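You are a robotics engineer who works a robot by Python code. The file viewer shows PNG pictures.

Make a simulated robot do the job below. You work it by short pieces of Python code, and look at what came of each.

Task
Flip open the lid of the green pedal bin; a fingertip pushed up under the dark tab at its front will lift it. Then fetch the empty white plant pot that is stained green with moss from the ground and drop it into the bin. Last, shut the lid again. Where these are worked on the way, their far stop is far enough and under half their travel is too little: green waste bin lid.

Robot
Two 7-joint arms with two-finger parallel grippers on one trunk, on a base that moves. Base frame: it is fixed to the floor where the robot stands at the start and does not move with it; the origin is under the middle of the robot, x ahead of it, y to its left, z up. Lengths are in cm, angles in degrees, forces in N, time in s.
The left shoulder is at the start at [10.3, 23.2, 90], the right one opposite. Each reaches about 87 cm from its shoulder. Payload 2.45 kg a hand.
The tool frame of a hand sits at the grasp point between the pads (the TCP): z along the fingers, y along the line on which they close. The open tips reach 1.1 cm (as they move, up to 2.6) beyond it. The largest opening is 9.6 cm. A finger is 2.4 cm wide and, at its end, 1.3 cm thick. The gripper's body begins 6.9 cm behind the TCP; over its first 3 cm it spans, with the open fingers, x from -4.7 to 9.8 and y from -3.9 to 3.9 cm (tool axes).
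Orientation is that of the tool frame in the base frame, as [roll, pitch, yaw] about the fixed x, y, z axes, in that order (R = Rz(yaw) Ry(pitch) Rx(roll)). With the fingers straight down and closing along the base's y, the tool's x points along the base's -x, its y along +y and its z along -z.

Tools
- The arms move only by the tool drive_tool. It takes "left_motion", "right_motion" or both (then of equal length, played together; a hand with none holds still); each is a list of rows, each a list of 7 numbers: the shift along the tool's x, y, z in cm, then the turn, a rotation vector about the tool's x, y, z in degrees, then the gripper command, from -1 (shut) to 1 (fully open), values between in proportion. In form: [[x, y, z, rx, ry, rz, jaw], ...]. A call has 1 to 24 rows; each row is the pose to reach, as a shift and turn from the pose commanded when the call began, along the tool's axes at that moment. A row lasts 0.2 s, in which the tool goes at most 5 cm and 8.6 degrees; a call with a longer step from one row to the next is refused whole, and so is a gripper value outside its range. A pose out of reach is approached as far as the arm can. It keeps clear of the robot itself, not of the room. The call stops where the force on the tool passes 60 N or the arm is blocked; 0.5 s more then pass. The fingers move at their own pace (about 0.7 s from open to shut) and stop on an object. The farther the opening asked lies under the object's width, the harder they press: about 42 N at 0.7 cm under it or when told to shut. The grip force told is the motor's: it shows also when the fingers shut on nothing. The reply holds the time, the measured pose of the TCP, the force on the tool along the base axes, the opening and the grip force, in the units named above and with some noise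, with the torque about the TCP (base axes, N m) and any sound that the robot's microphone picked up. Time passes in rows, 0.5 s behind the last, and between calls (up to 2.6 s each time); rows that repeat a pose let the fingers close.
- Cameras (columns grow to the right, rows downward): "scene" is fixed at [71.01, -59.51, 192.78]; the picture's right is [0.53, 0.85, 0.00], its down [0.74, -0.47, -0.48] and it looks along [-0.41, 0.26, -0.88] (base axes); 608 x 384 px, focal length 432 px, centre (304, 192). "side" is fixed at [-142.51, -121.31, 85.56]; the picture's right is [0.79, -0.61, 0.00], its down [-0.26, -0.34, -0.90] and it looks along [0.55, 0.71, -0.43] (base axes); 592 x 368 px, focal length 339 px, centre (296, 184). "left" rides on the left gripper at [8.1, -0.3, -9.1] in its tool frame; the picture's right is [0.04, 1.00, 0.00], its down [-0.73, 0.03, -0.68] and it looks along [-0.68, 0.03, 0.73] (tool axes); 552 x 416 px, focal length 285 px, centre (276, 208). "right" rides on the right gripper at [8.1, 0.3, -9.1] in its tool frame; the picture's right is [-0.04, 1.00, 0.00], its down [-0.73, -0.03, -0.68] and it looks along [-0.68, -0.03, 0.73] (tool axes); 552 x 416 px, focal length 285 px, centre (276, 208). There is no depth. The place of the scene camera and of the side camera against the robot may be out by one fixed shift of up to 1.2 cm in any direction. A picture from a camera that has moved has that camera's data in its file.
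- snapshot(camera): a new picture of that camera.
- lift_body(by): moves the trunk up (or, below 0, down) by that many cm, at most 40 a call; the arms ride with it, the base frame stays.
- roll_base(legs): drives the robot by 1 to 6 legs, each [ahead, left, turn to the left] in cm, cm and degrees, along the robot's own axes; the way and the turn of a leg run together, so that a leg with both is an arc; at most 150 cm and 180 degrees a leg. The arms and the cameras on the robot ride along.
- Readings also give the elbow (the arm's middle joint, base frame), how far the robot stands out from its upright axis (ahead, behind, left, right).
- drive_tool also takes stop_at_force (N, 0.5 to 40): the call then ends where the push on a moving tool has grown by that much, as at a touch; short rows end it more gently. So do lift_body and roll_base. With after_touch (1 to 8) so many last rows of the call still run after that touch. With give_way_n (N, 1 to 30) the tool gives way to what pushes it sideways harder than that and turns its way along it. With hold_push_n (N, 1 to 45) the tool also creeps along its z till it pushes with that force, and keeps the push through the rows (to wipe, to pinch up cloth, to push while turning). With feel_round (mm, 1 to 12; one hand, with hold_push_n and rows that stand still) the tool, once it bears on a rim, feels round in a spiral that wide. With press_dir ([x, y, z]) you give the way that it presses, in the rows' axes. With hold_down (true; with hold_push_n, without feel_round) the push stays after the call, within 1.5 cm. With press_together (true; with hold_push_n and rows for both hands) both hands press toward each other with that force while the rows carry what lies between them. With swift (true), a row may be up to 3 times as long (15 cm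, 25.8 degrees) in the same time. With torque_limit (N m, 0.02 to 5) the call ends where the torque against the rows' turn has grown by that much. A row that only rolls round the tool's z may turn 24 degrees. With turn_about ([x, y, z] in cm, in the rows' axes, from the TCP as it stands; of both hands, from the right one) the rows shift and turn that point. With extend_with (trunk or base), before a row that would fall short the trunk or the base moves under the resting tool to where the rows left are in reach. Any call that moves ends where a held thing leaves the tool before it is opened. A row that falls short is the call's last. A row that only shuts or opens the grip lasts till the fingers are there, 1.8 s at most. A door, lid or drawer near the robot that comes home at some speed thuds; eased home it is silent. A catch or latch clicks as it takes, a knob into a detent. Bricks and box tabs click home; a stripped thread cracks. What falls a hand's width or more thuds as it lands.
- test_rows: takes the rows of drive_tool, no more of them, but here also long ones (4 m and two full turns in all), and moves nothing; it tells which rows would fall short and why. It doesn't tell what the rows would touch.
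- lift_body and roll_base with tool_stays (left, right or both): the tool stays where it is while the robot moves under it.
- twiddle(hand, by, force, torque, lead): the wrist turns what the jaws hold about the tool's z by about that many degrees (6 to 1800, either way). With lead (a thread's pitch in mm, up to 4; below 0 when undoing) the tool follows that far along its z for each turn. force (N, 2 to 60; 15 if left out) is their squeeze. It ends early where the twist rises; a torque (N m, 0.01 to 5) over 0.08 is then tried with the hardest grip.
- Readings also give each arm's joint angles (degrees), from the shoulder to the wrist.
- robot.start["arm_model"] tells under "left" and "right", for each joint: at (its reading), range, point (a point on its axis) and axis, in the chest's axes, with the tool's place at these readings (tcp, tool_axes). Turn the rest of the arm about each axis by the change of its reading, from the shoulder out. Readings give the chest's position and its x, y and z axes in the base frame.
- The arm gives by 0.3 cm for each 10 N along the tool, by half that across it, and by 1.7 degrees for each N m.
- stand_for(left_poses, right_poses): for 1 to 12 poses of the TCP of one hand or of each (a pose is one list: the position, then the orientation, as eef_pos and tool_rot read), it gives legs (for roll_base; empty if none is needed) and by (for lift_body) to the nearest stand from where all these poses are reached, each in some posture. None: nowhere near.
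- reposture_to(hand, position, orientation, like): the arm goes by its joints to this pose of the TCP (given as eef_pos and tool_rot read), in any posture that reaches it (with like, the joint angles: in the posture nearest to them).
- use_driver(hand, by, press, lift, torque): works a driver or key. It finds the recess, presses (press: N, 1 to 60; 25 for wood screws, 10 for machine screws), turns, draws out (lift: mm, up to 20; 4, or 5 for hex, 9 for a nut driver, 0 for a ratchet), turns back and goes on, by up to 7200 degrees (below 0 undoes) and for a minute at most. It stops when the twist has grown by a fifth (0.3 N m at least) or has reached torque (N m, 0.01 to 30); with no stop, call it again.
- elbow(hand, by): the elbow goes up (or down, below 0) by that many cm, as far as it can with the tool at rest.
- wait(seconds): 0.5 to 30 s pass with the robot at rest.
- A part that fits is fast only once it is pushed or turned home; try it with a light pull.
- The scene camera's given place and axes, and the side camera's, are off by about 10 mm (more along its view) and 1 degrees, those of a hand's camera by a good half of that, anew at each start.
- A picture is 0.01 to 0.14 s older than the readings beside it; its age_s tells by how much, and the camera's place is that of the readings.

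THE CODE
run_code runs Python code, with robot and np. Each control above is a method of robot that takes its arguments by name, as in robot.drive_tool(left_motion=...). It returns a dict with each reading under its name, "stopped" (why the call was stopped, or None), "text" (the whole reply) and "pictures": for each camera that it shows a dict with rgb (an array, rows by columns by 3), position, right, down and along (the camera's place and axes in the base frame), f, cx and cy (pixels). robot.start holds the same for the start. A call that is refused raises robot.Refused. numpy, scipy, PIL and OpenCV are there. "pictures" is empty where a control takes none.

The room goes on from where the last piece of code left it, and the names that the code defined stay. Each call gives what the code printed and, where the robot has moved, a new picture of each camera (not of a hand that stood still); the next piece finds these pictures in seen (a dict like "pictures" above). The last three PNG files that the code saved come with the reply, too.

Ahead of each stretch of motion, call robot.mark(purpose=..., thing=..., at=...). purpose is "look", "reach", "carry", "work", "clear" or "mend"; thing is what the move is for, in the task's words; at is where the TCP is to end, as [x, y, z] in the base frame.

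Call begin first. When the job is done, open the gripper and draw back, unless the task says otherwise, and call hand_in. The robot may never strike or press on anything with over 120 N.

Request:
begin()

```text
The code runs in /workdir/runs/start0.
time: 0.0
left_eef_pos: [43.32, 13.07, 84.23]
left_tool_rot: [179.9, 0.0, 179.9]
left_ft_force: [-0.3, 0.6, 0.3]
left_torque: [-0.03, 0.02, 0.02]
left_finger_gap: 9.6
left_grip_force: 0.0
left_joint angles: [112.8, 36.2, -59.7, 122.5, 106.0, -115.2, 89.6]
left_elbow: [39.84, 41.28, 90.9]
right_eef_pos: [38.46, -23.65, 79.31]
right_tool_rot: [180.0, 0.0, 180.0]
right_ft_force: [-0.3, 0.0, 0.1]
right_torque: [0.01, 0.02, -0.03]
right_finger_gap: 9.59
right_grip_force: 0.0
right_joint angles: [97.2, 57.7, -47.8, 137.9, 105.1, -115.1, 80.2]
right_elbow: [30.18, -51.09, 86.17]
trunk travel left (down, up): [-7.5, 49.2]
robot x, y, heading: [0.06, -0.14, -0.2]
stands out: [49.1, 30.9, 49.0, 58.6]
chest position: [9.01, -0.04, 90.71]
chest axes: [[0.9118, 0.0003, -0.4106], [0.0, 1.0, 0.0008], [0.4106, -0.0007, 0.9118]]
at 0 s; pictures: scene, right, left, side
```

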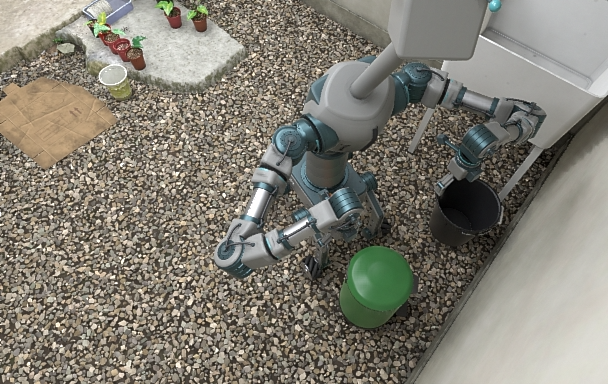

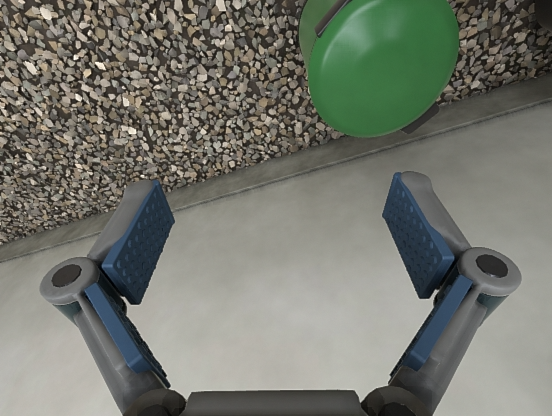

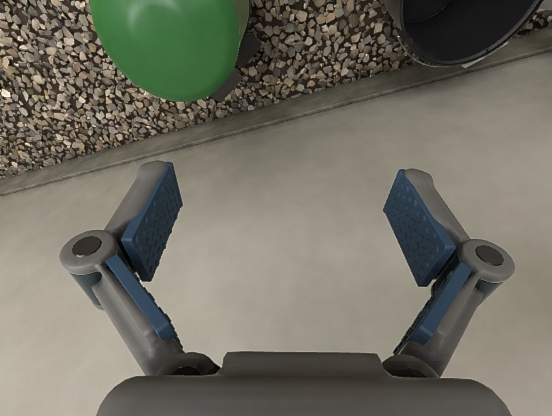

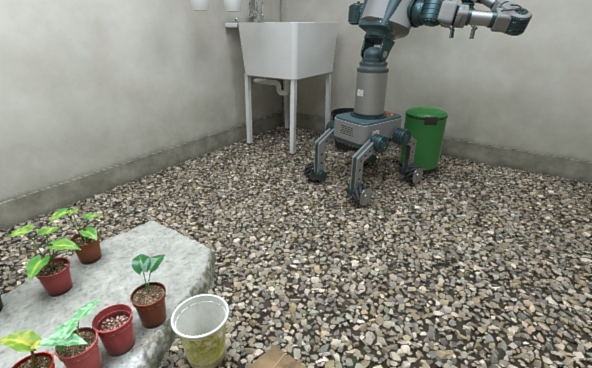

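```python
from PIL import Image
import json
S=robot.start
print(S.keys())
print(S['text'])
for k,v in S['pictures'].items():
    print(k,{a:b for a,b in v.items() if a!='rgb'})
print(S['arm_model'])
def crop(p,box,name,sc=5):
    im=Image.fromarray(p['rgb']).crop(box)
    im=im.resize((im.width*sc,im.height*sc),Image.LANCZOS); im.save(name)
P=S['pictures']
crop(P['scene'],(300,200,460,350),'a.png',6)
crop(P['side'],(360,80,480,200),'b.png',8)
crop(P['right'],(270,0,490,160),'c.png',5)
print([m for m in dir(robot) if not m.startswith('_')])
```

```text
dict_keys(['stopped', 'text', 'time', 'left_eef_pos', 'left_tool_rot', 'left_ft_force', 'left_torque', 'left_finger_gap', 'left_grip_force', 'left_joint angles', 'left_elbow', 'right_eef_pos', 'right_tool_rot', 'right_ft_force', 'right_torque', 'right_finger_gap', 'right_grip_force', 'right_joint angles', 'right_elbow', 'trunk travel left (down, up)', 'robot x, y, heading', 'stands out', 'chest position', 'chest axes', 'pictures', 'arm_model'])
time: 0.0
left_eef_pos: [43.32, 13.07, 84.23]
left_tool_rot: [179.9, 0.0, 179.9]
left_ft_force: [-0.3, 0.6, 0.3]
left_torque: [-0.03, 0.02, 0.02]
left_finger_gap: 9.6
left_grip_force: 0.0
left_joint angles: [112.8, 36.2, -59.7, 122.5, 106.0, -115.2, 89.6]
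left_elbow: [39.84, 41.28, 90.9]
right_eef_pos: [38.46, -23.65, 79.31]
right_tool_rot: [180.0, 0.0, 180.0]
right_ft_force: [-0.3, 0.0, 0.1]
right_torque: [0.01, 0.02, -0.03]
right_finger_gap: 9.59
right_grip_force: 0.0
right_joint angles: [97.2, 57.7, -47.8, 137.9, 105.1, -115.1, 80.2]
right_elbow: [30.18, -51.09, 86.17]
trunk travel left (down, up): [-7.5, 49.2]
robot x, y, heading: [0.06, -0.14, -0.2]
stands out: [49.1, 30.9, 49.0, 58.6]
chest position: [9.01, -0.04, 90.71]
chest axes: [[0.9118, 0.0003, -0.4106], [0.0, 1.0, 0.0008], [0.4106, -0.0007, 0.9118]]
scene {'position': array([ 71.01, -59.51, 192.78]), 'right': array([0.5341, 0.8454, 0.    ]), 'down': array([ 0.7405, -0.4679, -0.4824]), 'along': array([-0.4078,  0.2577, -0.8759]), 'f': 431.6, 'cx': 304.0, 'cy': 192.0, 'age_s': 0.046}
right {'position': array([ 30.46, -23.36,  88.41]), 'right': array([ 3.990e-02,  9.992e-01, -4.000e-04]), 'down': array([ 0.7337, -0.029 ,  0.6789]), 'along': array([ 0.6783, -0.0275, -0.7343]), 'f': 284.9, 'cx': 276.0, 'cy': 208.0, 'age_s': 0.037}
left {'position': array([35.08, 12.76, 93.17]), 'right': array([-4.060e-02,  9.992e-01,  7.000e-04]), 'down': array([0.7347, 0.0294, 0.6777]), 'along': array([ 0.6772,  0.0281, -0.7353]), 'f': 284.9, 'cx': 276.0, 'cy': 208.0, 'age_s': 0.044}
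side {'position': array([-142.51, -121.31,   85.56]), 'right': array([ 0.7931, -0.6091,  0.    ]), 'down': array([-0.2643, -0.3441, -0.9009]), 'along': array([ 0.5488,  0.7145, -0.4339]), 'f': 338.8, 'cx': 296.0, 'cy': 184.0, 'age_s': 0.03}
{'left': {'at': [112.83, 36.23, -59.71, 122.5, 105.97, -115.19, 89.57], 'range': [[-66.0, 170.0], [-23.0, 147.0], [-147.0, 147.0], [2.0, 144.0], [-164.0, 164.0], [-115.0, 115.0], [-172.0, 172.0]], 'point': [[1.44, 16.21, -0.06], [1.45, 23.31, -0.07], [9.08, 29.4, 3.19], [27.73, 41.47, 12.83], [28.35, 32.68, 18.69], [24.67, 13.19, 27.1], [26.95, 13.19, 22.1]], 'axis': [[-0.0003, -1.0, 0.0007], [-0.3934, 0.0008, 0.9194], [-0.7418, -0.591, -0.3169], [0.6136, -0.4075, -0.6763], [0.1705, 0.9047, -0.3905], [-0.91, -0.0074, -0.4145], [-0.4145, 0.0005, 0.9101]], 'slides': [False, False, False, False, False, False, False], 'tcp': [33.24, 13.18, 8.3], 'tool_axes': [[-0.9101, 0.0001, -0.4145], [0.0003, 1.0, -0.0004], [0.4145, -0.0005, -0.9101]]}, 'right': {'at': [97.18, 57.66, -47.8, 137.86, 105.09, -115.14, 80.21], 'range': [[-66.0, 170.0], [-23.0, 147.0], [-147.0, 147.0], [2.0, 144.0], [-164.0, 164.0], [-115.0, 115.0], [-172.0, 172.0]], 'point': [[1.43, -16.07, -0.04], [1.43, -23.17, -0.04], [6.89, -31.87, 0.69], [21.24, -50.96, 4.66], [23.17, -42.74, 11.05], [22.4, -23.51, 20.72], [24.68, -23.52, 15.72]], 'axis': [[-0.0003, -1.0, 0.0007], [0.1309, -0.0008, -0.9914], [0.53, -0.845, 0.0706], [-0.6597, -0.3586, 0.6604], [-0.0356, 0.8928, 0.4491], [0.8965, -0.17, 0.409], [0.4148, -0.0015, -0.9099]], 'slides': [False, False, False, False, False, False, False], 'tcp': [30.97, -23.54, 1.92], 'tool_axes': [[-0.9099, -0.0001, -0.4148], [0.0005, 1.0, -0.0014], [0.4148, -0.0015, -0.9099]]}}
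['Refused', 'start']
at 0 s; pictures: a.png, b.png, c.png
```

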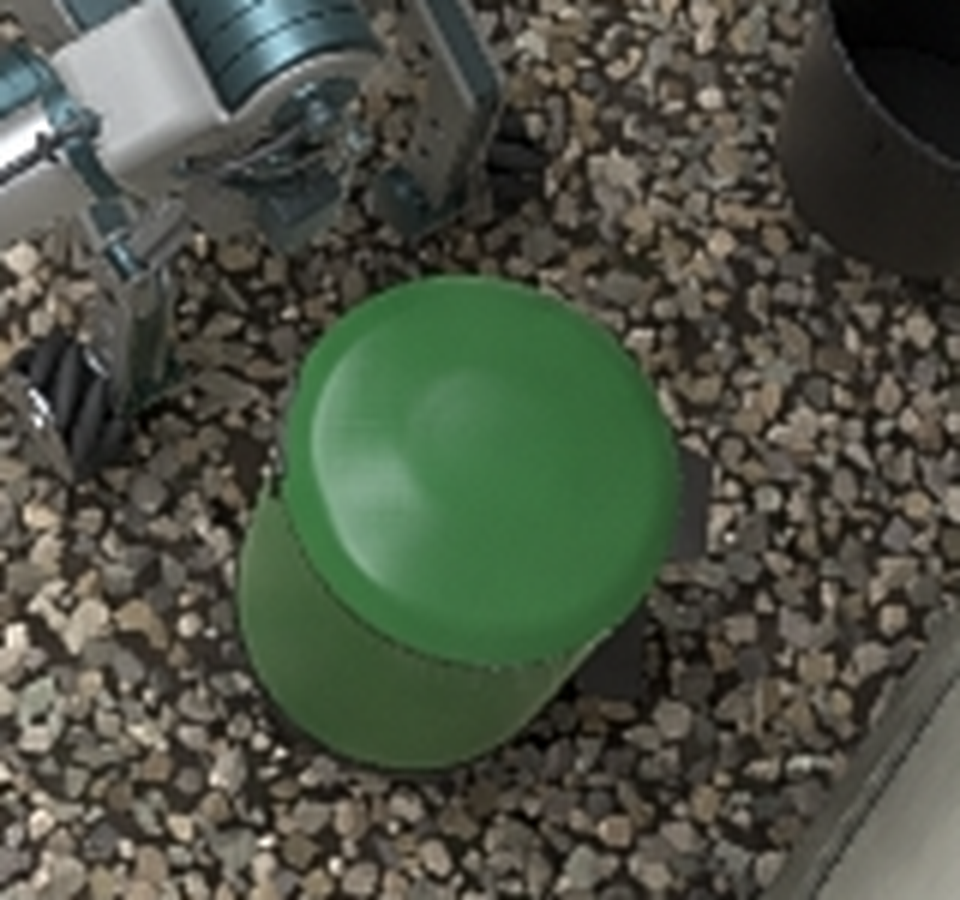

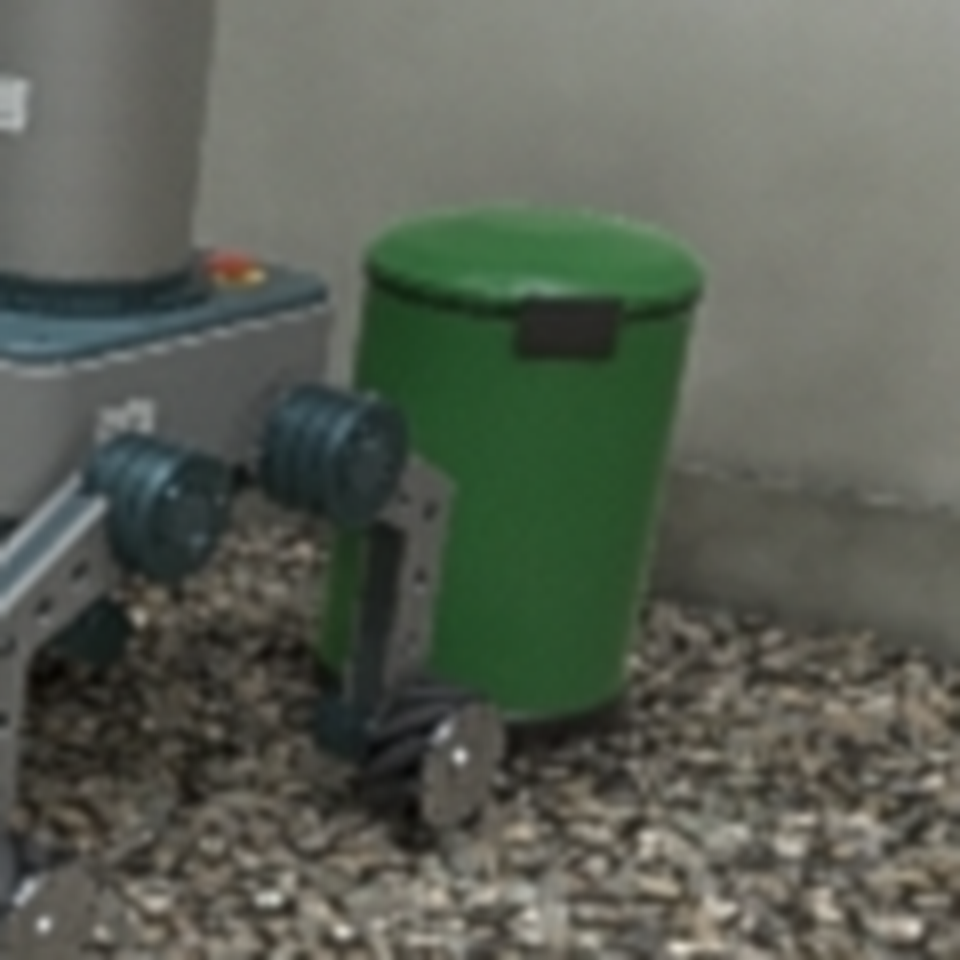

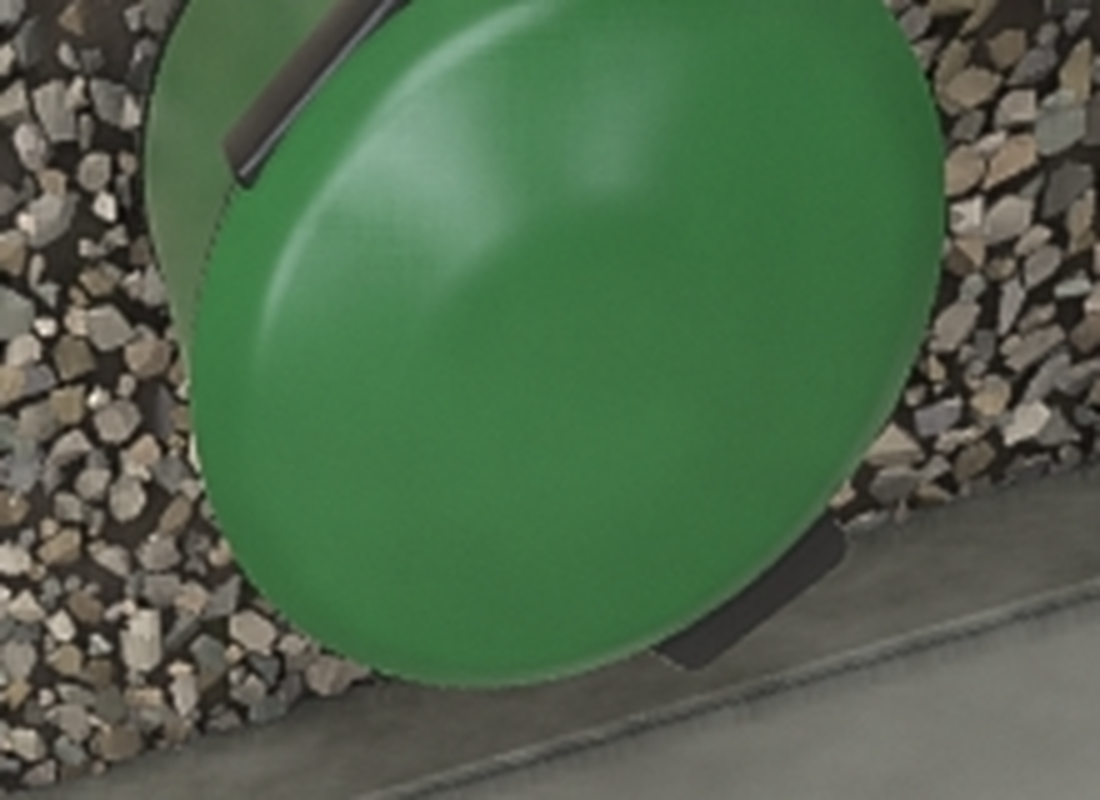

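```python
from scipy.spatial.transform import Rotation as Rot
def ray(p,u,v):
    d=p['along']+p['right']*(u-p['cx'])/p['f']+p['down']*(v-p['cy'])/p['f']
    return np.array(p['position'],float),d/np.linalg.norm(d)
def onz(p,u,v,z):
    o,d=ray(p,u,v); return o+d*(z-o[2])/d[2]
def proj(p,X):
    X=np.asarray(X,float)-p['position']
    z=X@p['along']
    return np.stack([p['cx']+p['f']*(X@p['right'])/z,p['cy']+p['f']*(X@p['down'])/z],-1)
def tri(*obs):
    A=np.zeros((3,3));b=np.zeros(3)
    rs=[ray(*o) for o in obs]
    for o,d in rs:
        M=np.eye(3)-np.outer(d,d);A+=M;b+=M@o
    X=np.linalg.solve(A,b)
    return X,[float(np.linalg.norm(np.cross(X-o,d))) for o,d in rs]
crop(P['left'],(70,0,290,130),'a.png',5)
crop(P['scene'],(70,30,170,120),'b.png',9)
crop(P['side'],(140,270,270,368),'c.png',8)
np.set_printoptions(precision=2,suppress=True)
# tab corners
print(tri((P['right'],270+695/5,670/5),(P['scene'],300+705/6,200+557/6)))
print(tri((P['right'],270+848/5,545/5),(P['scene'],300+710/6,200+462/6)))
```

```text
(array([56.37, -1.69, 41.72]), [1.1137580518077372, 1.1137580518077417])
(array([51.95,  2.14, 41.86]), [1.0677363098120092, 1.0677363098120018])
at 0 s; pictures: a.png, b.png, c.png
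```

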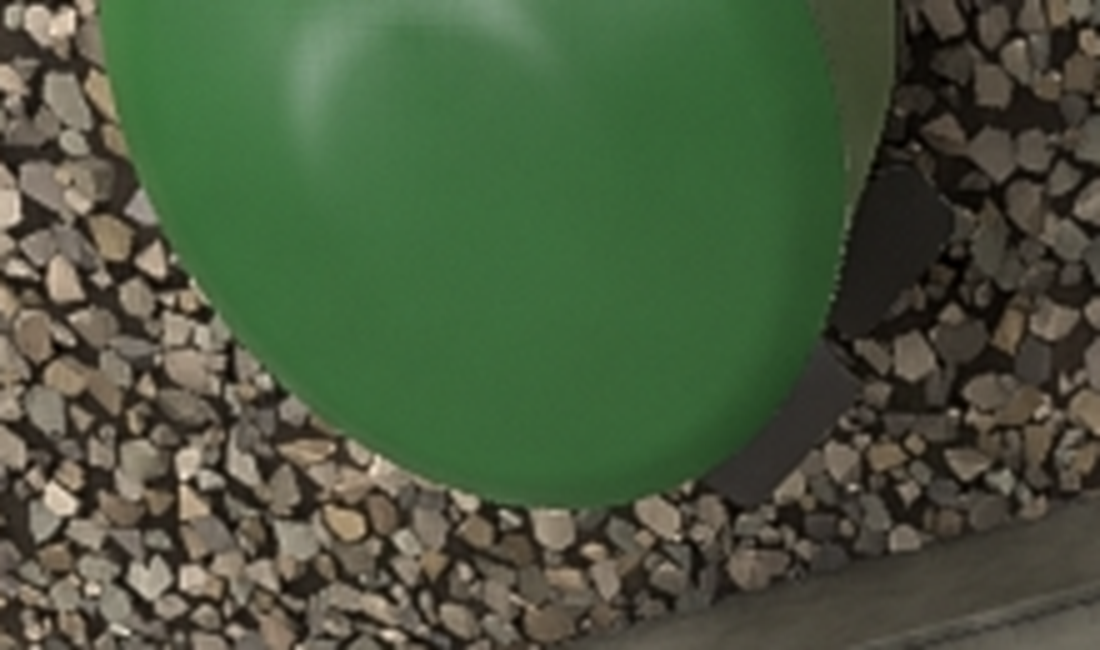

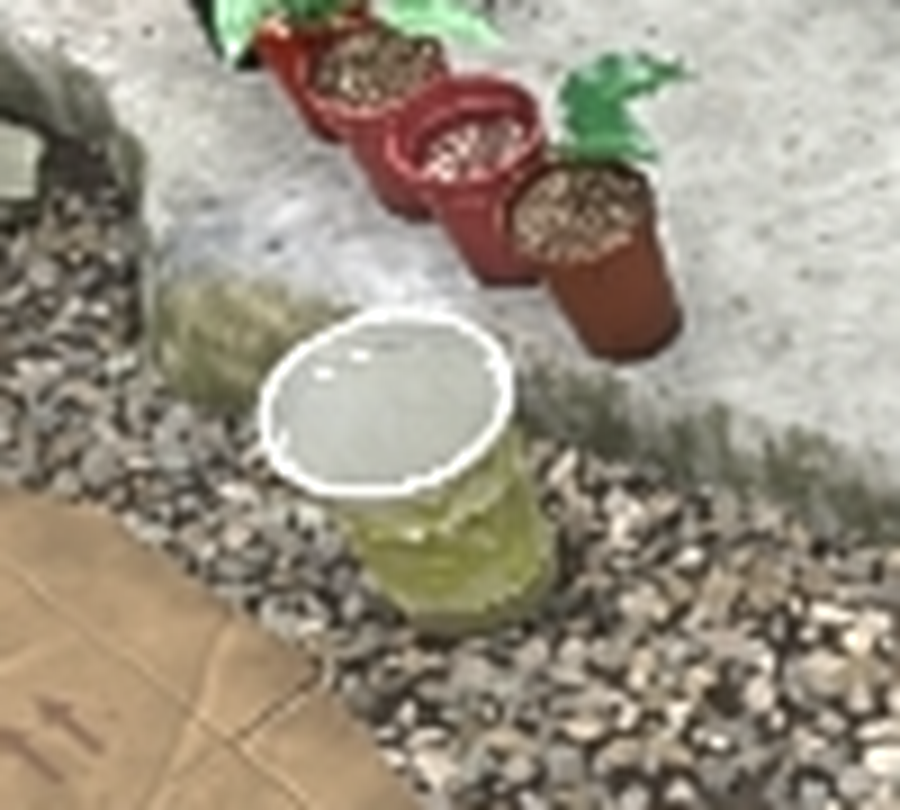

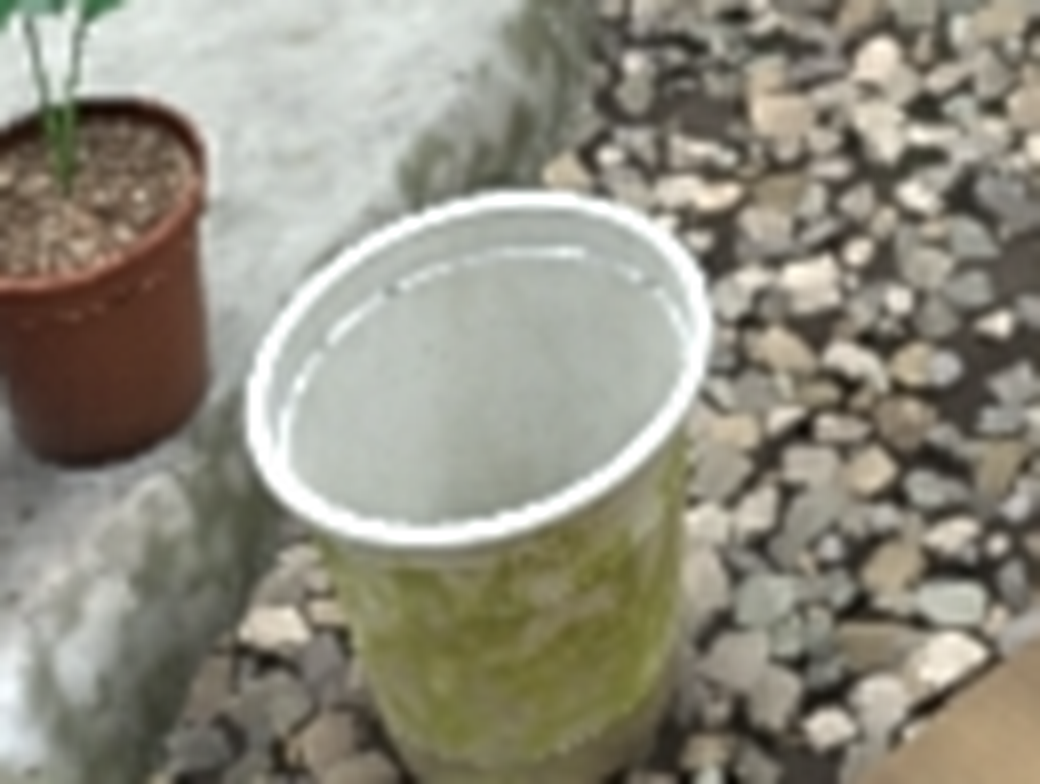

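```python
print('tab A',tri((P['right'],270+695/5,670/5),(P['left'],70+752/5,507/5)))
print('tab B',tri((P['right'],270+848/5,545/5),(P['left'],70+862/5,385/5)))
print('tab A0',tri((P['right'],270+652/5,650/5),(P['left'],70+700/5,483/5)))
print('tab B0',tri((P['right'],270+832/5,512/5),(P['left'],70+826/5,340/5)))
print('hinge top end',tri((P['right'],270+245/5,188/5),(P['side'],360+622/8,80+300/8)))
for z in (39,40,41,42):
    print(z,'hinge',onz(P['right'],270+245/5,188/5,z),onz(P['side'],360+622/8,80+300/8,z),onz(P['side'],360+522/8,80+298/8,z))
# lid outline
Rpts=[(245,188),(205,270),(190,380),(205,500),(260,600),(350,665),(480,688),(600,668),(750,590),(860,465),(920,340),(945,200),(930,80),(890,0)]
Lpts=[(100,0),(125,130),(200,290),(300,400),(430,478),(570,508),(680,488),(780,405),(830,300),(845,190),(830,80),(805,0)]
Spts=[(285,440),(310,355),(380,295),(470,275),(570,305),(650,390),(680,480),(655,580),(590,645),(500,665),(400,635),(320,560)]
def fitc(X):
    A=np.c_[2*X[:,:2],np.ones(len(X))];b=(X[:,:2]**2).sum(1)
    s=np.linalg.lstsq(A,b,rcond=None)[0];r=np.sqrt(s[2]+s[0]**2+s[1]**2)
    return s[:2],r,np.std(np.linalg.norm(X[:,:2]-s[:2],axis=1))
for z in (38,39,40,41,42,43):
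    print(z,fitc(np.array([onz(P['right'],270+u/5,v/5,z) for u,v in Rpts])),fitc(np.array([onz(P['left'],70+u/5,v/5,z) for u,v in Lpts])),fitc(np.array([onz(P['scene'],300+u/6,200+v/6,z) for u,v in Spts])))
# pot
print('pot rim',tri((P['scene'],70+388/9,30+402/9),(P['side'],140+480/8,270+368/8)))
rs=[(262,420),(290,360),(400,310),(480,325),(512,380),(480,445),(370,495),(290,475)]
rd=[(250,420),(290,310),(400,225),(540,192),(660,225),(710,320),(660,440),(540,525),(420,548),(300,515)]
for z in (14,16,18,20):
    print(z,fitc(np.array([onz(P['scene'],70+u/9,30+v/9,z) for u,v in rs])),fitc(np.array([onz(P['side'],140+u/8,270+v/8,z) for u,v in rd])))
print('pot base',onz(P['scene'],70+470/9,30+565/9,0))
# wall base
for c,pts in (('scene',[(405,384),(470,278),(545,175),(590,112)]),('right',[(0,245),(200,184),(440,104),(552,74)]),('left',[(0,178),(200,124),(400,68)]),('side',[(592,182),(450,156),(282,124),(245,139),(0,232)])):
    print(c,[onz(P[c],u,v,0) for u,v in pts])
```

```text
tab A (array([59.22,  2.37, 35.92]), [0.3729638794572143, 0.37296387945722914])
tab B (array([54.42,  6.99, 35.46]), [0.3589496898159976, 0.35894968981599507])
tab A0 (array([58.27,  0.38, 35.98]), [0.3427690955091035, 0.34276909550911216])
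tab B0 (array([52.81,  5.72, 35.88]), [0.45676460338635516, 0.4567646033863466])
hinge top end (array([ 42.08, -16.82,  34.66]), [0.10761428319081238, 0.10761428319079881])
39 hinge [ 41.1  -17.27  39.  ] [ 26.38 -25.82  39.  ] [ 21.54 -21.45  39.  ]
40 hinge [ 40.88 -17.39  40.  ] [ 22.75 -27.88  40.  ] [ 18.02 -23.6   40.  ]
41 hinge [ 40.67 -17.51  41.  ] [ 19.13 -29.93  41.  ] [ 14.5  -25.74  41.  ]
42 hinge [ 40.45 -17.64  42.  ] [ 15.5  -31.98  42.  ] [ 10.97 -27.88  42.  ]
38 (array([46.9 , -6.53]), np.float64(12.136479944894862), np.float64(0.0911087556923297)) (array([46.44, -4.92]), np.float64(11.896639809379579), np.float64(0.04722165913865643)) (array([44.32, -9.33]), np.float64(12.189521817823715), np.float64(0.17040738955656706))
39 (array([46.57, -6.87]), np.float64(11.895724540314497), np.float64(0.08930140088788036)) (array([46.24, -4.6 ]), np.float64(11.681003778758459), np.float64(0.04636572911983145)) (array([44.49, -9.65]), np.float64(12.110767961913188), np.float64(0.1693064243830527))
40 (array([46.25, -7.2 ]), np.float64(11.654969135734085), np.float64(0.08749404608343016)) (array([46.03, -4.28]), np.float64(11.465367748137107), np.float64(0.0455097991010068)) (array([44.66, -9.98]), np.float64(12.032014106002741), np.float64(0.16820545920953905))
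41 (array([45.92, -7.54]), np.float64(11.414213731153922), np.float64(0.08568669127897924)) (array([45.83, -3.96]), np.float64(11.249731717516063), np.float64(0.044653869082182836)) (array([ 44.84, -10.3 ]), np.float64(11.95326025009224), np.float64(0.16710449403602268))
42 (array([45.59, -7.87]), np.float64(11.173458326573618), np.float64(0.08387933647452958)) (array([45.62, -3.64]), np.float64(11.03409568689504), np.float64(0.04379793906335858)) (array([ 45.01, -10.63]), np.float64(11.874506394181747), np.float64(0.16600352886250822))
43 (array([45.27, -8.2 ]), np.float64(10.932702921993073), np.float64(0.08207198167007793)) (array([45.41, -3.32]), np.float64(10.818459656273802), np.float64(0.04294200904453449)) (array([ 45.18, -10.95]), np.float64(11.795752538271161), np.float64(0.16490256368899484))
pot rim (array([-124.28,  -57.49,   20.  ]), [0.756473072222911, 0.7564730722229207])
14 (array([-132.08,  -56.86]), np.float64(7.621658766082686), np.float64(0.09970395258667722)) (array([-122.04,  -52.29]), np.float64(7.590305637466029), np.float64(0.07566228576210182))
16 (array([-129.81,  -56.89]), np.float64(7.536395775075639), np.float64(0.09858857108330098)) (array([-122.61,  -54.22]), np.float64(7.378167413949833), np.float64(0.07354763272235186))
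18 (array([-127.53,  -56.92]), np.float64(7.451132784069226), np.float64(0.0974731895799191)) (array([-123.18,  -56.15]), np.float64(7.166029190432204), np.float64(0.07143297968260592))
20 (array([-125.26,  -56.95]), np.float64(7.3658697930622985), np.float64(0.09635780807655264)) (array([-123.75,  -58.07]), np.float64(6.953890966913372), np.float64(0.0693183266428624))
pot base [-131.34  -57.19    0.  ]
scene [array([ 79.25, -15.78,   0.  ]), array([60.14, 37.6 ,  0.  ]), array([ 39.8 , 108.81,  -0.  ]), array([ 24.16, 162.23,   0.  ])]
right [array([ 131.08, -160.17,    0.  ]), array([ 98.14, -55.94,   0.  ]), array([69.47, 26.88, -0.  ]), array([61.65, 56.67,  0.  ])]
left [array([108.84, -96.06,   0.  ]), array([ 82.04, -11.86,   0.  ]), array([61.12, 51.89,  0.  ])]
side [array([105.69, -84.5 ,   0.  ]), array([ 79.13, -10.37,   0.  ]), array([ 33.01, 128.37,   0.  ]), array([-16.03, 110.64,   0.  ]), array([-170.17,   61.21,    0.  ])]
at 0 s; pictures: none, as the robot has not moved
```

```python
crop(P['scene'],(390,0,608,270),'a.png',4)
crop(P['side'],(220,0,460,220),'b.png',4)
crop(P['left'],(360,0,552,110),'c.png',5)
AM=S['arm_model']
def fk(hand,q,chest_p,chest_R,full=False):
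    m=AM[hand]; R=np.eye(3); t=np.zeros(3); pts=[]
    for i in range(7):
        p=np.array(m['point'][i]);a=np.array(m['axis'][i]);a=a/np.linalg.norm(a)
        pts.append(R@p+t)
        Ri=Rot.from_rotvec(a*np.radians(q[i]-m['at'][i])).as_matrix()
        t=R@(p-Ri@p)+t; R=R@Ri
    tcp=R@np.array(m['tcp'])+t; Rt=R@np.array(m['tool_axes']).T
    W=lambda x: chest_R@x+chest_p
    if full: return W(tcp),chest_R@Rt,np.array([W(p) for p in pts])
    return W(tcp),chest_R@Rt
def chest(r): return np.array(r['chest position']),np.array(r['chest axes']).T
print(fk('left',S['left_joint angles'],*chest(S),full=True))
def RPY(e): return Rot.from_euler('xyz',e,degrees=True).as_matrix()
def toRPY(R): return Rot.from_matrix(R).as_euler('xyz',degrees=True)
```

```text
(array([42.71, 13.13, 84.63]), array([[-1.,  0.,  0.],
       [ 0.,  1.,  0.],
       [-0.,  0., -1.]]), array([[ 10.3 ,  16.17,  90.08],
       [ 10.3 ,  23.27,  90.07],
       [ 18.6 ,  29.36,  89.91],
       [ 39.57,  41.41,  91.04],
       [ 42.54,  32.62,  96.12],
       [ 42.63,  13.12, 105.29],
       [ 42.65,  13.13,  99.79]]))
at 0 s; pictures: a.png, b.png, c.png
```

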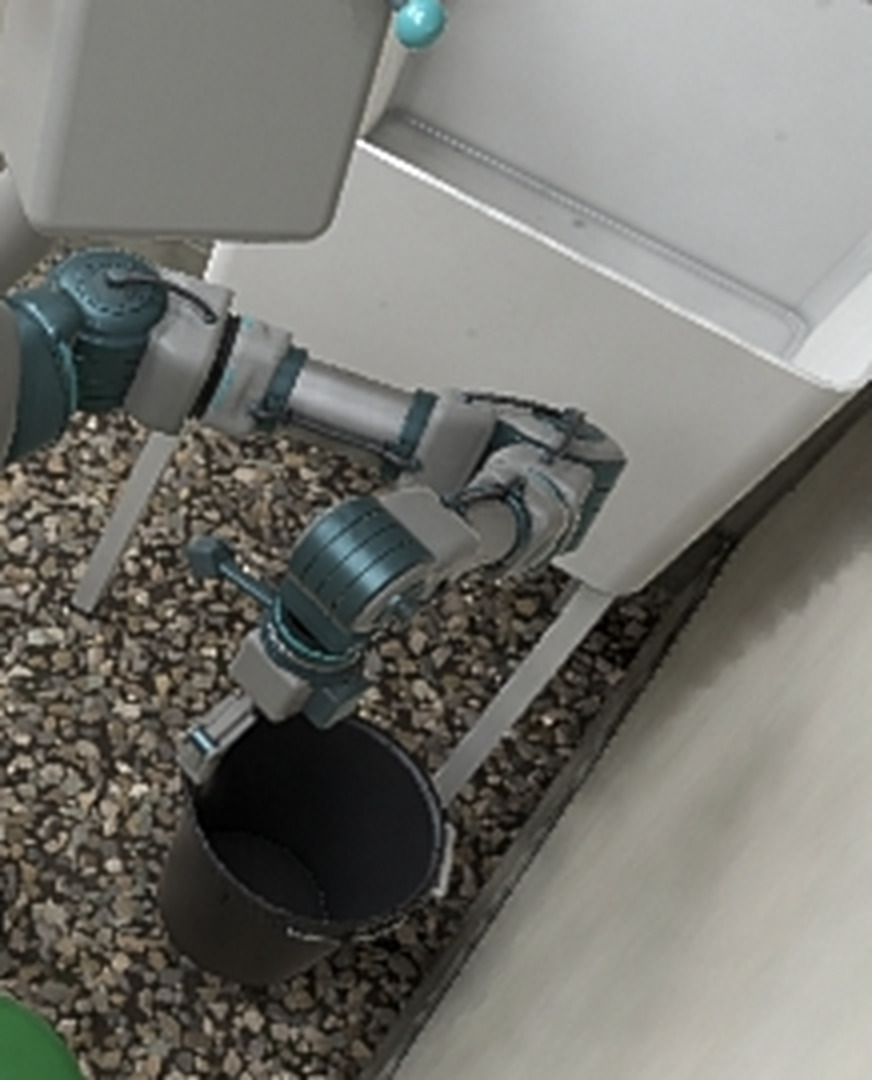

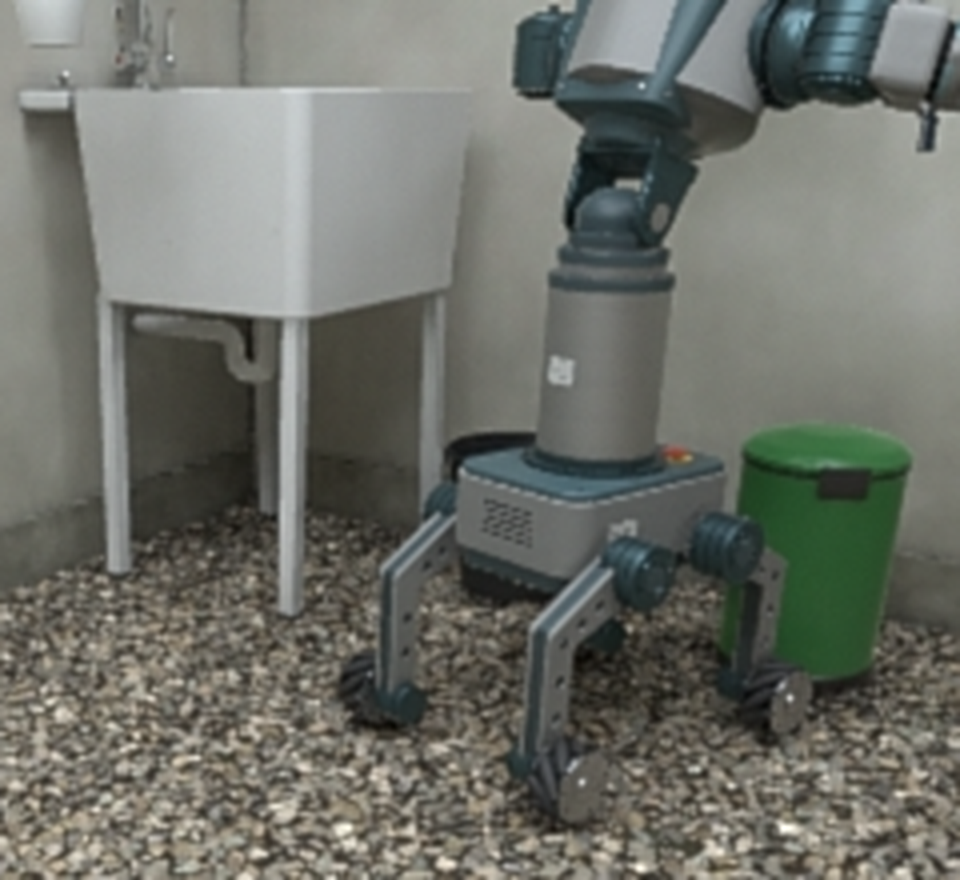

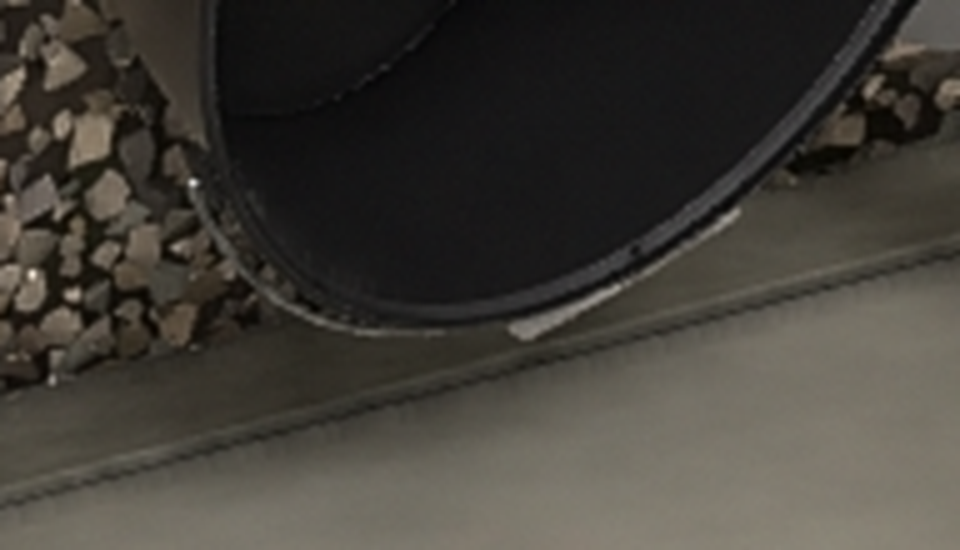

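```python
bl=[(200,0),(205,150),(260,260),(400,325),(560,305),(700,230),(820,115),(915,0)]
bs=[(195,795),(235,885),(320,935),(400,920),(445,840),(425,770),(360,725)]
for z in (20,23,26,29,32):
    print(z,fitc(np.array([onz(P['left'],360+u/5,v/5,z) for u,v in bl])),fitc(np.array([onz(P['scene'],390+u/4,v/4,z) for u,v in bs])))
print('sink leg',onz(P['scene'],390+85/4,610/4,0),onz(P['side'],220+290/4,615/4,0))
print('sink corner',tri((P['scene'],390+835/4,390/4),(P['side'],220+470/4,90/4)))
print('sink corner',tri((P['scene'],390+205/4,280/4),(P['side'],220+300/4,315/4)))
for z in (85,): print(onz(P['scene'],390+360/4,140/4,z),onz(P['scene'],390+835/4,390/4,z))
C=np.array([47.4,-5.6,0]); ya=np.radians(46.5)
f_=np.array([np.cos(ya),np.sin(ya),0]); s_=np.array([-np.sin(ya),np.cos(ya),0]); up=np.array([0,0,1.])
def B(f,s,z): return C+f*f_+s*s_+z*up
def toB(X): X=np.asarray(X)-C; return np.array([X@f_,X@s_,X[2]])
def ori(yawin,pitch,roll=0):
    a=np.radians(yawin);p=np.radians(pitch)
    z=-(np.cos(a)*s_+np.sin(a)*f_)*np.cos(p)-np.sin(p)*up
    x=np.cos(a)*f_-np.sin(a)*s_
    R=np.c_[x,np.cross(z,x),z]
    return R@Rot.from_euler('z',roll,degrees=True).as_matrix()
from scipy.optimize import least_squares
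def ik(hand,p,R,q0,ch,w=0.02):
    lo,hi=np.array(AM[hand]['range']).T
    q0=np.clip(q0,lo+0.5,hi-0.5)
    def res(q):
        t,Rt=fk(hand,q,*ch)
        return np.r_[t-p,Rot.from_matrix(Rt@R.T).as_rotvec()*30,w*(q-q0)*0.1]
    s=least_squares(res,q0,bounds=(lo,hi))
    return s.x,np.linalg.norm(s.fun[:6])
cur={'left':(np.array(S['left_eef_pos']),RPY(S['left_tool_rot'])),'right':(np.array(S['right_eef_pos']),RPY(S['right_tool_rot']))}
def row(p0,R0,p,R,j): return list(R0.T@(p-p0))+list(np.degrees(Rot.from_matrix(R0.T@R).as_rotvec()))+[j]
for pitch in (10,15,20,25):
    R=ori(22,pitch);p=B(14.3,2,36)
    q,e=ik('left',p,R,S['left_joint angles'],chest(S))
    print(pitch,p,toRPY(R),q,e,fk('left',q,*chest(S),full=True)[2][[3,5]])
    print(robot.test_rows(left_motion=[row(*cur['left'],p,R,0)])['text'])
```

```text
20 (array([39.54, 53.78]), np.float64(15.084544036603047), np.float64(0.10142064526335494)) (array([36.  , 51.09]), np.float64(14.02391552435527), np.float64(0.29980560558608965))
23 (array([39.36, 52.1 ]), np.float64(14.466071546377377), np.float64(0.09726235722467381)) (array([36.61, 49.17]), np.float64(13.780416585976655), np.float64(0.2946000446603017))
26 (array([39.17, 50.42]), np.float64(13.84759905615191), np.float64(0.09310406918599781)) (array([37.22, 47.25]), np.float64(13.536917647597946), np.float64(0.289394483734511))
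29 (array([38.99, 48.73]), np.float64(13.229126565926284), np.float64(0.08894578114731892)) (array([37.82, 45.32]), np.float64(13.29341870921924), np.float64(0.2841889228087165))
32 (array([38.81, 47.05]), np.float64(12.610654075700637), np.float64(0.08478749310864311)) (array([38.43, 43.4 ]), np.float64(13.049919770840582), np.float64(0.2789833618829276))
sink leg [-8.45 58.83  0.  ] [-5.94 60.6   0.  ]
sink corner (array([42.43, 71.6 , 84.71]), [0.3057795008250526, 0.30577950082504946])
sink corner (array([-8.58, 58.52, 55.18]), [3.975269708380993, 3.97526970838101])
[ 0.32 59.38 85.  ] [42.3  71.67 85.  ]
10 [55.79  6.15 36.  ] [100.    0.   24.5] [ 59.67  24.65 -88.65  48.75  17.25  44.24 -61.84] 0.004681002202670229 [[29.32 34.82 63.77]
 [47.35 24.66 39.6 ]]
every row is in reach
15 [55.79  6.15 36.  ] [105.    0.   24.5] [ 60.52  27.42 -88.26  55.2   13.48  36.03 -58.75] 0.004088325155867633 [[29.37 36.37 64.55]
 [47.52 24.31 41.36]]
every row is in reach
20 [55.79  6.15 36.  ] [110.    0.   24.5] [ 62.05  29.5  -89.13  60.48   9.67  28.55 -54.49] 0.003737195666698758 [[29.7  37.52 65.42]
 [47.74 23.81 43.07]]
every row is in reach
25 [55.79  6.15 36.  ] [115.    0.   24.5] [ 64.46  30.98 -91.49  64.87   5.7   21.75 -48.94] 0.0035075453410705706 [[30.38 38.32 66.47]
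 [48.03 23.19 44.74]]
every row is in reach
at 0 s; pictures: scene, side
```

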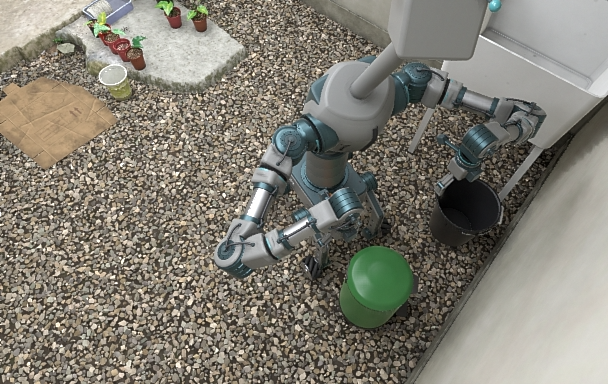

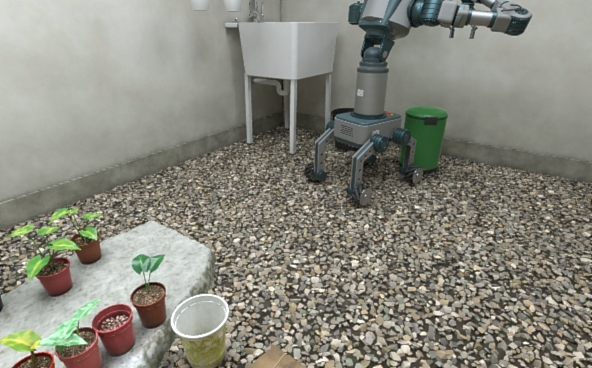

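```python
from scipy.spatial.transform import Slerp
def upd(r):
    global last
    last=r
    for h in ('left','right'):
        cur[h]=(np.array(r[h+'_eef_pos']),RPY(r[h+'_tool_rot']))
last=S
def ease(n,a=0.25):
    t=np.linspace(0,1,2001); v=np.minimum(1,np.minimum(t,1-t)/a+0.25); s=np.r_[0,np.cumsum(v[1:])]; s/=s[-1]
    return np.interp(np.arange(1,n+1)/n,t,s)
def seg(p0,R0,p1,R1,j0,j1,n,via=None,a=0.25):
    sl=Slerp([0,1],Rot.from_matrix([R0,R1])); out=[]
    for s in ease(n,a):
        s=min(s,1)
        p=p0+(p1-p0)*s if via is None else (1-s)**2*p0+2*s*(1-s)*np.array(via)+s*s*p1
        out.append((p,sl(s).as_matrix(),j0+(j1-j0)*s))
    return out
def rows_of(h,path):
    p0,R0=cur[h]
    return [[float(x) for x in row(p0,R0,p,R,j)] for p,R,j in path]
def steps(h,path):
    p0,R0=cur[h];mx=[0,0]
    for p,R,j in path:
        mx=[max(mx[0],np.linalg.norm(p-p0)),max(mx[1],np.degrees(Rot.from_matrix(R0.T@R).magnitude()))];p0,R0=p,R
    return mx
def walld(X): return (np.array([79.3,-10.0])-np.asarray(X)[...,:2])@np.array([0.951,0.309])
def sim(h,path,every=2):
    q=np.array(last[h+'_joint angles'],float);ch=chest(last)
    for i,(p,R,j) in enumerate(path):
        q,e=ik(h,p,R,q,ch)
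        pts=fk(h,q,*ch,full=True)[2]; cam=p+R@np.array([9.8,0,-8.5])
        if i%every==0 or i==len(path)-1: print(i,p,q.round(0),round(e,2),'elb',pts[3].round(0),'wr',pts[5].round(0),'cam',cam.round(0),'wall',walld(cam).round(0),walld(pts[5]).round(0))
R1=ori(22,15); pc=B(14.3,2,37); p1=pc-7*R1[:,2]
path=seg(*cur['left'],p1,R1,1,0.05,24,via=[46,16,52],a=0.15)
print(p1,steps('left',path)); sim('left',path)
print(robot.test_rows(left_motion=rows_of('left',path))['text'])
print(proj(P['scene'],P['left']['position']))
```

```text
[52.99 12.3  38.81] [np.float64(2.759088798248021), np.float64(7.304960753674525)]
0 [43.42 13.17 83.09] [ 111.   37.  -61.  123.  102. -114.   86.] 0.0 elb [39. 42. 90.] wr [ 43.  13. 104.] cam [33. 14. 91.] wall 36.0 28.0
2 [43.84 13.55 78.54] [ 107.   39.  -64.  131.   90. -111.   77.] 0.0 elb [39. 43. 88.] wr [41. 13. 99.] cam [33. 15. 85.] wall 36.0 30.0
4 [44.44 13.92 73.15] [ 101.   43.  -71.  138.   73. -104.   66.] 0.0 elb [37. 45. 85.] wr [38. 14. 93.] cam [33. 18. 78.] wall 35.0 32.0
6 [45.1  14.18 68.07] [ 96.  48. -79. 142.  54. -96.  55.] 0.0 elb [35. 47. 83.] wr [36. 15. 87.] cam [34. 20. 72.] wall 34.0 34.0
8 [45.84 14.32 63.31] [ 90.  52. -88. 143.  33. -85.  44.] 0.0 elb [32. 48. 81.] wr [34. 17. 80.] cam [36. 22. 66.] wall 31.0 35.0
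10 [46.65 14.36 58.86] [ 84.  56. -96. 140.  13. -72.  36.] 0.0 elb [29. 50. 79.] wr [33. 19. 74.] cam [38. 24. 60.] wall 29.0 35.0
12 [47.53 14.29 54.72] [  79.   58. -101.  133.   -4.  -57.   32.] 0.0 elb [27. 51. 78.] wr [33. 21. 68.] cam [41. 25. 55.] wall 25.0 34.0
14 [48.48 14.11 50.91] [  74.   58. -102.  124.  -22.  -42.   32.] 0.0 elb [26. 51. 76.] wr [34. 23. 62.] cam [44. 26. 51.] wall 22.0 33.0
16 [49.5  13.82 47.4 ] [ 68.  56. -99. 112. -45. -28.  39.] 0.0 elb [25. 50. 74.] wr [35. 26. 57.] cam [48. 27. 47.] wall 19.0 31.0
18 [50.6  13.42 44.22] [ 66.  52. -98. 100. -86. -21.  67.] 0.0 elb [25. 49. 72.] wr [38. 28. 52.] cam [52. 26. 45.] wall 15.0 28.0
20 [51.76 12.92 41.35] [  75.   45. -114.   85. -114.  -32.   91.] 0.0 elb [30. 46. 73.] wr [41. 29. 48.] cam [55. 25. 42.] wall 12.0 24.0
22 [52.74 12.43 39.28] [  78.   38. -121.   72. -125.  -42.   98.] 0.0 elb [32. 42. 72.] wr [44. 30. 45.] cam [58. 24. 41.] wall 10.0 21.0
23 [52.99 12.3  38.81] [  78.   36. -122.   69. -127.  -44.   99.] 0.0 elb [33. 42. 72.] wr [45. 30. 44.] cam [59. 24. 41.] wall 9.0 20.0
every row is in reach
[454.07 147.7 ]
at 0 s; pictures: scene, side
```

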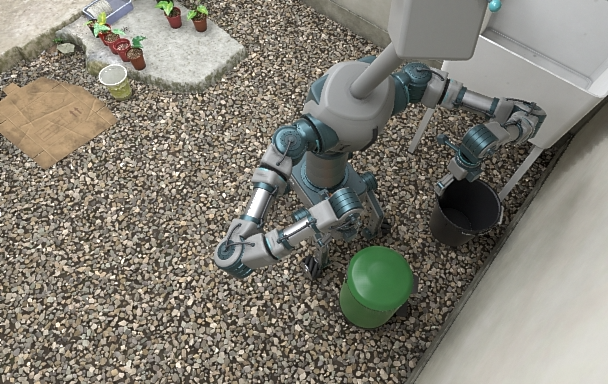

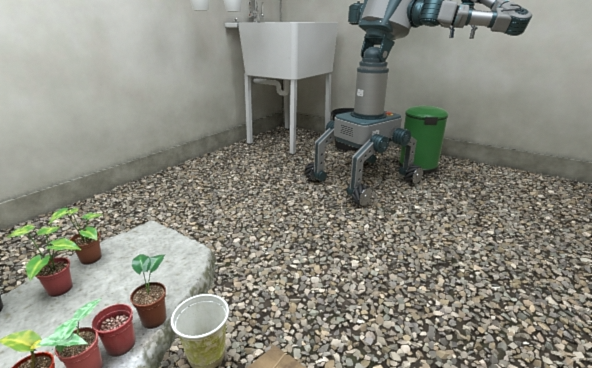

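```python
def show(r):
    for k in ('stopped','time','left_eef_pos','left_tool_rot','left_ft_force','left_torque','left_finger_gap','left_grip_force','left_joint angles','left_elbow','right_eef_pos','robot x, y, heading','chest position','trunk travel left (down, up)','stands out'):
        if k in r: print(k,r[k])
    for l in r['text'].split('\n'):
        if not any(l.startswith(k) for k in S.keys()): print('>>',l)
def go(path,**kw):
    r=robot.drive_tool(left_motion=rows_of('left',path),**kw); upd(r); show(r); return r
path=seg(*cur['left'],p1,R1,1,0.05,24,via=[51,15,58],a=0.15)
robot.mark(purpose='reach',thing='dark tab of the green pedal bin lid',at=[float(x) for x in p1])
r1=go(path)
```

```text
stopped None
time 5.9
left_eef_pos [52.98, 12.39, 38.86]
left_tool_rot [105.1, 0.4, 24.4]
left_ft_force [0.2, 0.1, -0.5]
left_torque [0.01, -0.03, -0.02]
left_finger_gap 5.04
left_grip_force 0.1
left_joint angles [75.2, 38.8, -116.2, 71.2, -133.4, -41.0, 101.4]
left_elbow [31.97, 42.74, 71.18]
right_eef_pos [38.46, -23.63, 79.31]
robot x, y, heading [0.06, -0.14, -0.2]
chest position [8.97, 0.0, 90.76]
trunk travel left (down, up) [-7.5, 49.2]
stands out [58.5, 30.9, 50.4, 58.6]
>> left joints allow a turn about the tool's z of: [290.0, -80.0]
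at 6 s; pictures: scene, left, side
```

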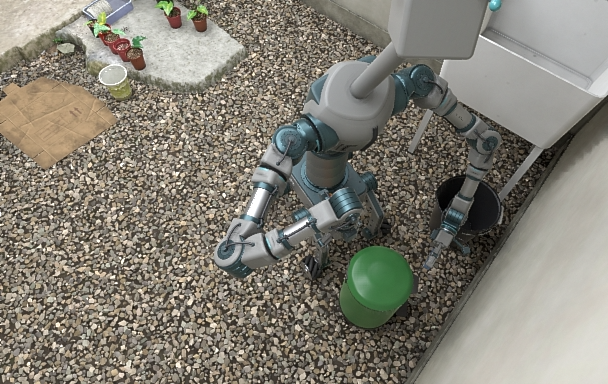

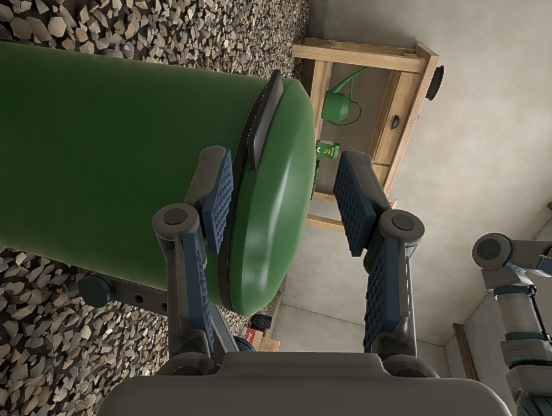

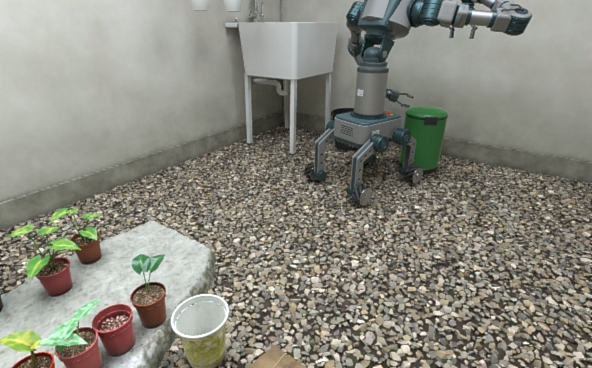

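```python
L1=seen['left']; print({a:b for a,b in L1.items() if a!='rgb'})
def cropg(p,box,name,sc=5,g=0.6):
    a=(255*(p['rgb']/255.)**g).astype(np.uint8)
    im=Image.fromarray(a).crop(box); im.resize((im.width*sc,im.height*sc),Image.LANCZOS).save(name)
cropg(L1,(190,55,330,195),'a.png',7)
cropg(L1,(150,130,430,340),'b.png',4)
```

```text
{'position': array([56.51, 23.8 , 40.91]), 'right': array([ 0.15, -0.22,  0.96]), 'down': array([-0.94,  0.29,  0.21]), 'along': array([-0.32, -0.93, -0.16]), 'f': 284.9, 'cx': 276.0, 'cy': 208.0, 'age_s': 0.029}
at 6 s; pictures: a.png, b.png
```

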